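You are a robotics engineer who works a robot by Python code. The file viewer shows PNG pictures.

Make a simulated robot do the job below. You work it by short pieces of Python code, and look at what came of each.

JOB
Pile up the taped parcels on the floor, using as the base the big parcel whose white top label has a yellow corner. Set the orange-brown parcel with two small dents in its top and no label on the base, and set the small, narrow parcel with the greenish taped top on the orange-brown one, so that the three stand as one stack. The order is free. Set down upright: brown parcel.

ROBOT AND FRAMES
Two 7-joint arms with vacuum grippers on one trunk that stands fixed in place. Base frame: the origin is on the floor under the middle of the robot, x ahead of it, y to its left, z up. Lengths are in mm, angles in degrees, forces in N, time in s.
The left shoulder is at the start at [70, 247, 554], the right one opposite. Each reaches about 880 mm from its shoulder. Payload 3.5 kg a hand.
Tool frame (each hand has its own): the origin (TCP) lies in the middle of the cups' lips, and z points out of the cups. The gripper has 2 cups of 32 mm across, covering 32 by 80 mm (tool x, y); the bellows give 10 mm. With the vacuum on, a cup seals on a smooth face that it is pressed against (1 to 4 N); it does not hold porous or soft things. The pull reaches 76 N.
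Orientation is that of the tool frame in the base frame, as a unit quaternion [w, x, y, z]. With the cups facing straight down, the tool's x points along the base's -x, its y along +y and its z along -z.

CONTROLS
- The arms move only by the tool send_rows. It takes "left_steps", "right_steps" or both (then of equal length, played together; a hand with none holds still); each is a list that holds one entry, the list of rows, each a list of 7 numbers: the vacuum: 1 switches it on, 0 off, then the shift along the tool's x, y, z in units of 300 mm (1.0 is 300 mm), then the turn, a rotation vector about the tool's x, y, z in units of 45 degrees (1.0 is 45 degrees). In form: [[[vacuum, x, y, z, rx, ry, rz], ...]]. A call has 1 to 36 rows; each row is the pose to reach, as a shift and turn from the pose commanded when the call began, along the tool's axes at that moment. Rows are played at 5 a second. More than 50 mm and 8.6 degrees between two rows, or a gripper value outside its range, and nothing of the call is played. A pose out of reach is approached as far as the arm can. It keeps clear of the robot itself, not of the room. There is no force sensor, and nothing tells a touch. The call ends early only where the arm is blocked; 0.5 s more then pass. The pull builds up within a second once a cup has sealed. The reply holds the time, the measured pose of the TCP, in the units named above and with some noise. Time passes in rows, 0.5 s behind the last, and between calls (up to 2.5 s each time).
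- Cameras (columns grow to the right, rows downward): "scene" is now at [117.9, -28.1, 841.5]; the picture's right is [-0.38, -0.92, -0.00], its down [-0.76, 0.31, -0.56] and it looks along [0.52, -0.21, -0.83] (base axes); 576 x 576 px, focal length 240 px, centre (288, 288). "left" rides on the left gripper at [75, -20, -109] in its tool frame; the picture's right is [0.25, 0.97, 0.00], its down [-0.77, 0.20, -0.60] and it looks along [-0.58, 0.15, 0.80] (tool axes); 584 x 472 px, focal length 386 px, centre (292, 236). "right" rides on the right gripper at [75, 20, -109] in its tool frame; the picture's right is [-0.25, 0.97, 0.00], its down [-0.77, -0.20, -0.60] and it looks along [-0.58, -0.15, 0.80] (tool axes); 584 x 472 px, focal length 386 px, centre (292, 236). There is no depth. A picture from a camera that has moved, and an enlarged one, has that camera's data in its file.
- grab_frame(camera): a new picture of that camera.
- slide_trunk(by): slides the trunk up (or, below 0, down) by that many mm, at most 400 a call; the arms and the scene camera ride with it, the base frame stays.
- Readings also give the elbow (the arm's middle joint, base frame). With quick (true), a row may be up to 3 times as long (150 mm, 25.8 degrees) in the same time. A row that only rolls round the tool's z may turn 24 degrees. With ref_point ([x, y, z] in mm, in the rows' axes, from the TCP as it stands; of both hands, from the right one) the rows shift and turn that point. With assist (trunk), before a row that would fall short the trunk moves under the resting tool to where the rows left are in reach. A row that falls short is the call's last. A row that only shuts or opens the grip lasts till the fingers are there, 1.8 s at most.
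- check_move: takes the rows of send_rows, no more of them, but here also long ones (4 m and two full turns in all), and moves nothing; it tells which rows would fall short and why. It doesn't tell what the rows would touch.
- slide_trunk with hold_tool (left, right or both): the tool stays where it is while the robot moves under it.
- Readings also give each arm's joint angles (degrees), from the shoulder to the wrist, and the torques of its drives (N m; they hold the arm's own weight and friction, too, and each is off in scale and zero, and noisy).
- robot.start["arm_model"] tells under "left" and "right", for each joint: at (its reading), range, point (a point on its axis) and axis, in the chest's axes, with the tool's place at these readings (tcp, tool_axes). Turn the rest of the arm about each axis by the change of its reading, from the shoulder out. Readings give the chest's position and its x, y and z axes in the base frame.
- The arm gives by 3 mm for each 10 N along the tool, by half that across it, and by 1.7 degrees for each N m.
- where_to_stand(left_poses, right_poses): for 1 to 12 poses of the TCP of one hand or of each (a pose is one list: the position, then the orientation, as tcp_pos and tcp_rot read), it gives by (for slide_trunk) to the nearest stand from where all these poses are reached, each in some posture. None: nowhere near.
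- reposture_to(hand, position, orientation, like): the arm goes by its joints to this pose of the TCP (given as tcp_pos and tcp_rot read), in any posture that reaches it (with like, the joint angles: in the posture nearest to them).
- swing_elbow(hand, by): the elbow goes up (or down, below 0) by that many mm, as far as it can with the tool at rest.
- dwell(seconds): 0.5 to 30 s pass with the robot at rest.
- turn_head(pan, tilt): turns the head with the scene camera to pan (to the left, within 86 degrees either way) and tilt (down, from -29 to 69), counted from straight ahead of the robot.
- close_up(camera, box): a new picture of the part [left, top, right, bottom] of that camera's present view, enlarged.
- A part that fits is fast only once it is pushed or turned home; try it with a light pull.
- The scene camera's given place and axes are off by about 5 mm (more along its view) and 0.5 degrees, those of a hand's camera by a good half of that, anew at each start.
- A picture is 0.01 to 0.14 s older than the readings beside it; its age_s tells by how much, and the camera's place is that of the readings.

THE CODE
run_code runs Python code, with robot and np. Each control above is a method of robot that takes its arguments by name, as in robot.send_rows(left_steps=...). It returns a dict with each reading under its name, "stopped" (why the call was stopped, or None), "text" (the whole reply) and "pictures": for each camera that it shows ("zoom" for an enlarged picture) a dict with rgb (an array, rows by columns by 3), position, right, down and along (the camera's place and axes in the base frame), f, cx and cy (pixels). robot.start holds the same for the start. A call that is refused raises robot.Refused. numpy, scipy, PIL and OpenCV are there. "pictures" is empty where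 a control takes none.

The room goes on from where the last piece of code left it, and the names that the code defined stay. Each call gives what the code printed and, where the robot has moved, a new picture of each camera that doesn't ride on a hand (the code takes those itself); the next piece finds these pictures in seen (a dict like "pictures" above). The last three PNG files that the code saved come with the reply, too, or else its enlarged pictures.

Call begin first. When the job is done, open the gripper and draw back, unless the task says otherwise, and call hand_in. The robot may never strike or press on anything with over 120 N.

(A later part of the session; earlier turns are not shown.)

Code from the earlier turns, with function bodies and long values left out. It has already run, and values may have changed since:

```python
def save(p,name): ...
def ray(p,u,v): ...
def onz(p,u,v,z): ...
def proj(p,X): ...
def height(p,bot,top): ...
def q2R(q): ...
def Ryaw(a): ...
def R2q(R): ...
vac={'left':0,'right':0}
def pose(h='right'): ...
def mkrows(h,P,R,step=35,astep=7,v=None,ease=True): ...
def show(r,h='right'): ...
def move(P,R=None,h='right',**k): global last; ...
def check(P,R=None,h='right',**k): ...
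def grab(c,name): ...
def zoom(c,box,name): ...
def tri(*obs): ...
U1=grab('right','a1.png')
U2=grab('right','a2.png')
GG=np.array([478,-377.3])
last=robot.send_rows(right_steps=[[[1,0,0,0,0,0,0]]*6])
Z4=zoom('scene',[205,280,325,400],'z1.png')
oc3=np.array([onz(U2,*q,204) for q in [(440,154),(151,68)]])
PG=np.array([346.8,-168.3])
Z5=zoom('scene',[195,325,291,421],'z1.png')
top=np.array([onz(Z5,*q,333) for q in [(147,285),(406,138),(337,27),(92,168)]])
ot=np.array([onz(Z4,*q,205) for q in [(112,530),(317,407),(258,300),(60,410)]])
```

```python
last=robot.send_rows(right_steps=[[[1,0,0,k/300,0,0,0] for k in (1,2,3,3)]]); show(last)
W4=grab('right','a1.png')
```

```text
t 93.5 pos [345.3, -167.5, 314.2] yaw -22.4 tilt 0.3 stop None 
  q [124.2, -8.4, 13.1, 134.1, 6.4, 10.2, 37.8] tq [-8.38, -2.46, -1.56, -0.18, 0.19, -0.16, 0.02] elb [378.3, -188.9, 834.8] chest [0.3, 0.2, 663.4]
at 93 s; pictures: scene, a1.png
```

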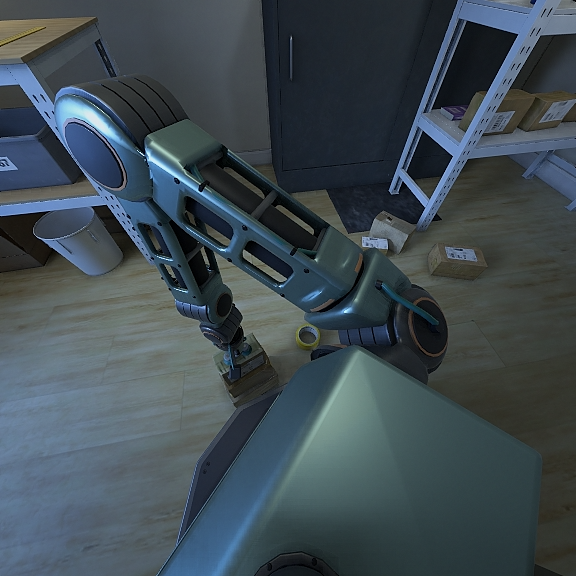

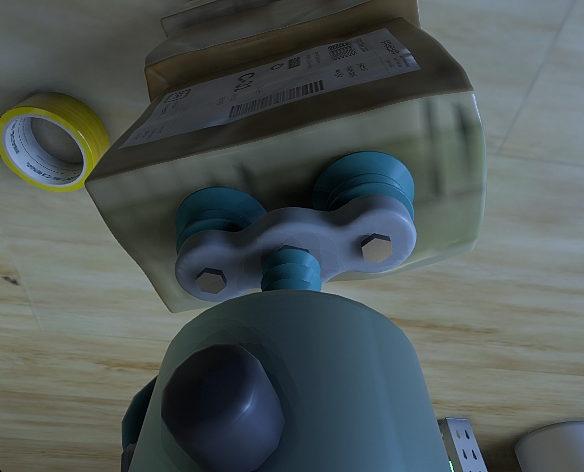

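```python
rows=[[1,0,0,-2/300,0,0,0],[1,0,0,-2.5/300,0,0,0]]+[[0,0,0,-2.5/300,0,0,0]]*8
last=robot.send_rows(right_steps=[rows]); show(last); vac['right']=0
p,R=pose()
move([p[0],p[1],342],None,step=6)
X1=grab('right','a1.png')
move([350,-175,405],Ryaw(-22.6),step=18)
X2=grab('right','a2.png')
```

```text
t 96.3 pos [345.8, -168.5, 312.6] yaw -22.4 tilt 0.2 stop None 
  q [124.1, -8.4, 13.1, 134.1, 6.4, 10.2, 37.8] tq [15.8, 1.86, 0.61, 1.62, -0.05, -0.03, 0.03] elb [377.7, -187.9, 840.2] chest [0.6, -0.1, 663.3]
t 98.3 pos [346.9, -168.3, 341.0] yaw -22.4 tilt 0.2 stop None 
  q [129.9, -7.6, 14.3, 136.5, 6.3, 6.9, 38.1] tq [15.41, 2.24, 0.62, 0.81, -0.09, 0.02, 0.06] elb [358.7, -191.0, 866.8] chest [0.6, -0.1, 663.3]
t 99.9 pos [349.0, -175.0, 407.9] yaw -23.0 tilt 0.2 stop None 
  q [142.6, -4.4, 15.2, 140.2, 5.9, -2.3, 37.3] tq [13.81, 1.47, 0.54, -0.83, 0.02, -0.01, 0.06] elb [311.3, -211.2, 927.3] chest [0.6, -0.1, 663.3]
at 100 s; pictures: scene, a1.png, a2.png
```

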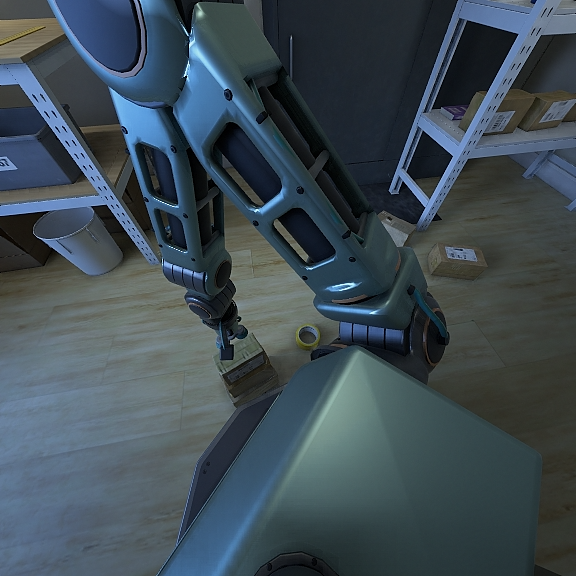

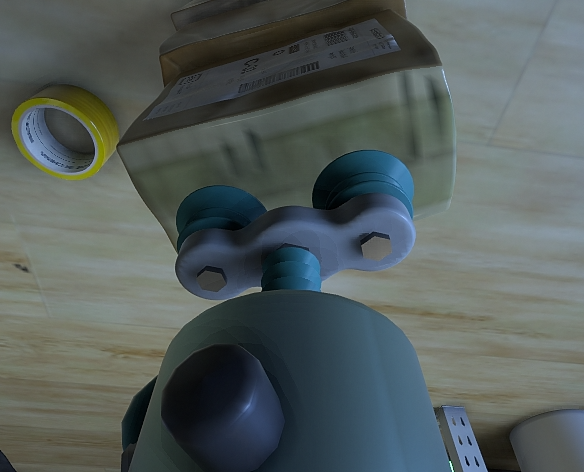

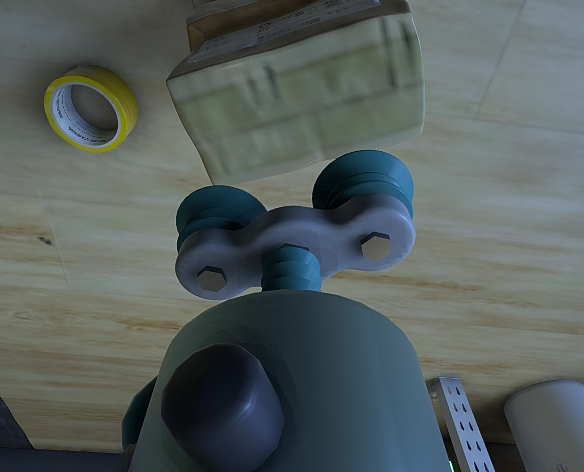

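```python
move([440,-420,430],Ryaw(20),step=28)
check([420,-500,400],Ryaw(85))
move([420,-500,400],Ryaw(85),step=28)
Z6=zoom('scene',[195,325,291,421],'z0.png')
last=robot.dwell(seconds=5)
Y1=grab('right','a1.png')
Z7=zoom('scene',[195,325,291,421],'z1.png')
print(np.abs(Z6['rgb'].astype(float)-Z7['rgb']).mean())
print([proj(Y1,[347,-168,z]) for z in (0,100,200,310)])
```

```text
t 103.3 pos [440.5, -419.6, 426.0] yaw 20.1 tilt 0.4 stop None 
  q [142.8, 17.2, -18.2, 117.5, 2.3, -22.4, -45.8] tq [15.7, -7.33, 0.23, -2.7, 0.08, 0.09, 0.08] elb [296.0, -361.0, 912.8] chest [0.6, -0.2, 663.3]
every row is in reach
t 106.7 pos [419.7, -500.0, 402.8] yaw 85.1 tilt 0.2 stop None 
  q [136.2, 18.7, -33.2, 112.0, -11.4, -21.5, -117.0] tq [15.84, -7.59, -1.7, -2.78, 0.06, 0.01, 0.1] elb [317.7, -377.5, 884.7] chest [0.6, -0.2, 663.3]
0.9231750739454733
[array([403.1, 227. ]), array([419.1, 268. ]), array([440.7, 323.1]), array([474.8, 410.3])]
at 112 s; pictures: scene, z0.png, a1.png, z1.png
```

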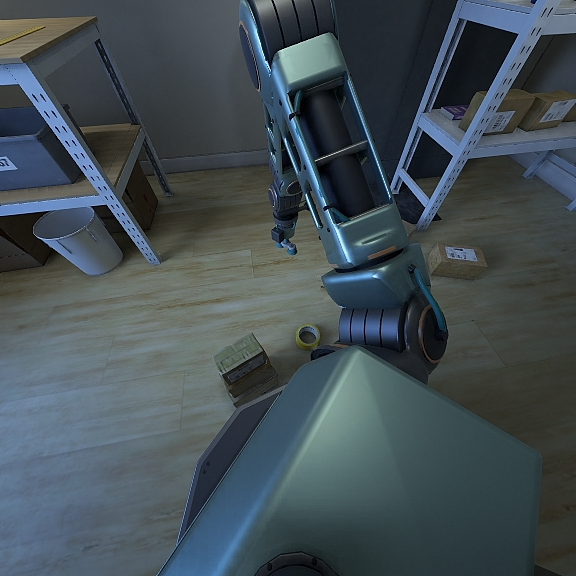

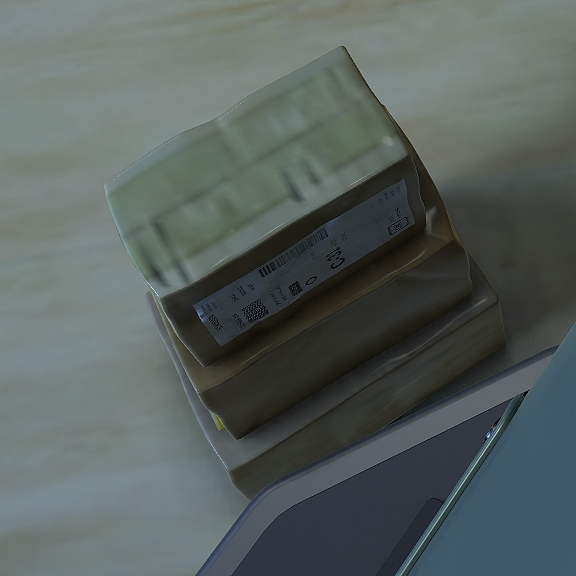

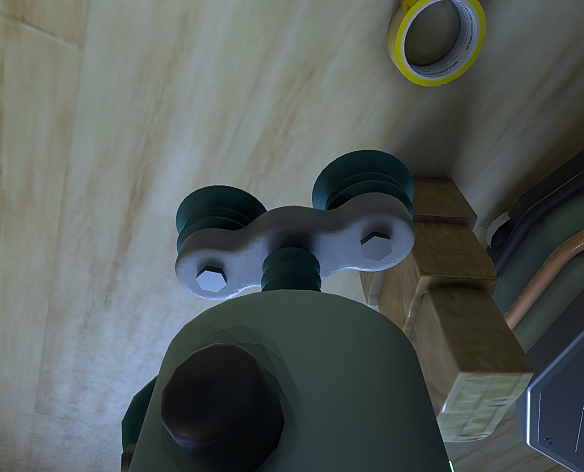

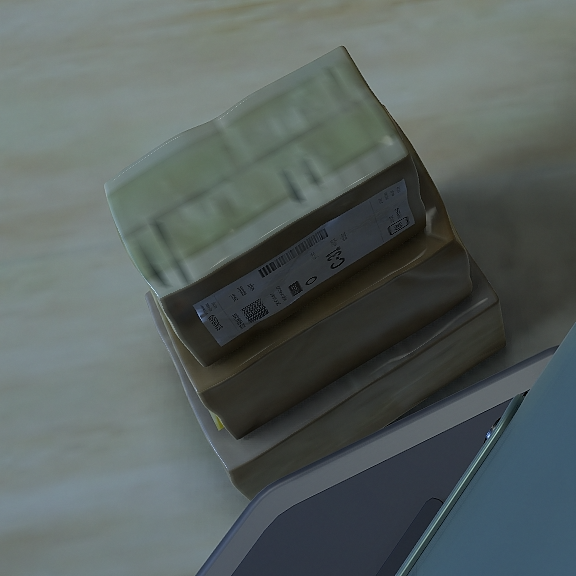

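Request:
hand_in()

```text
Handed in.
```

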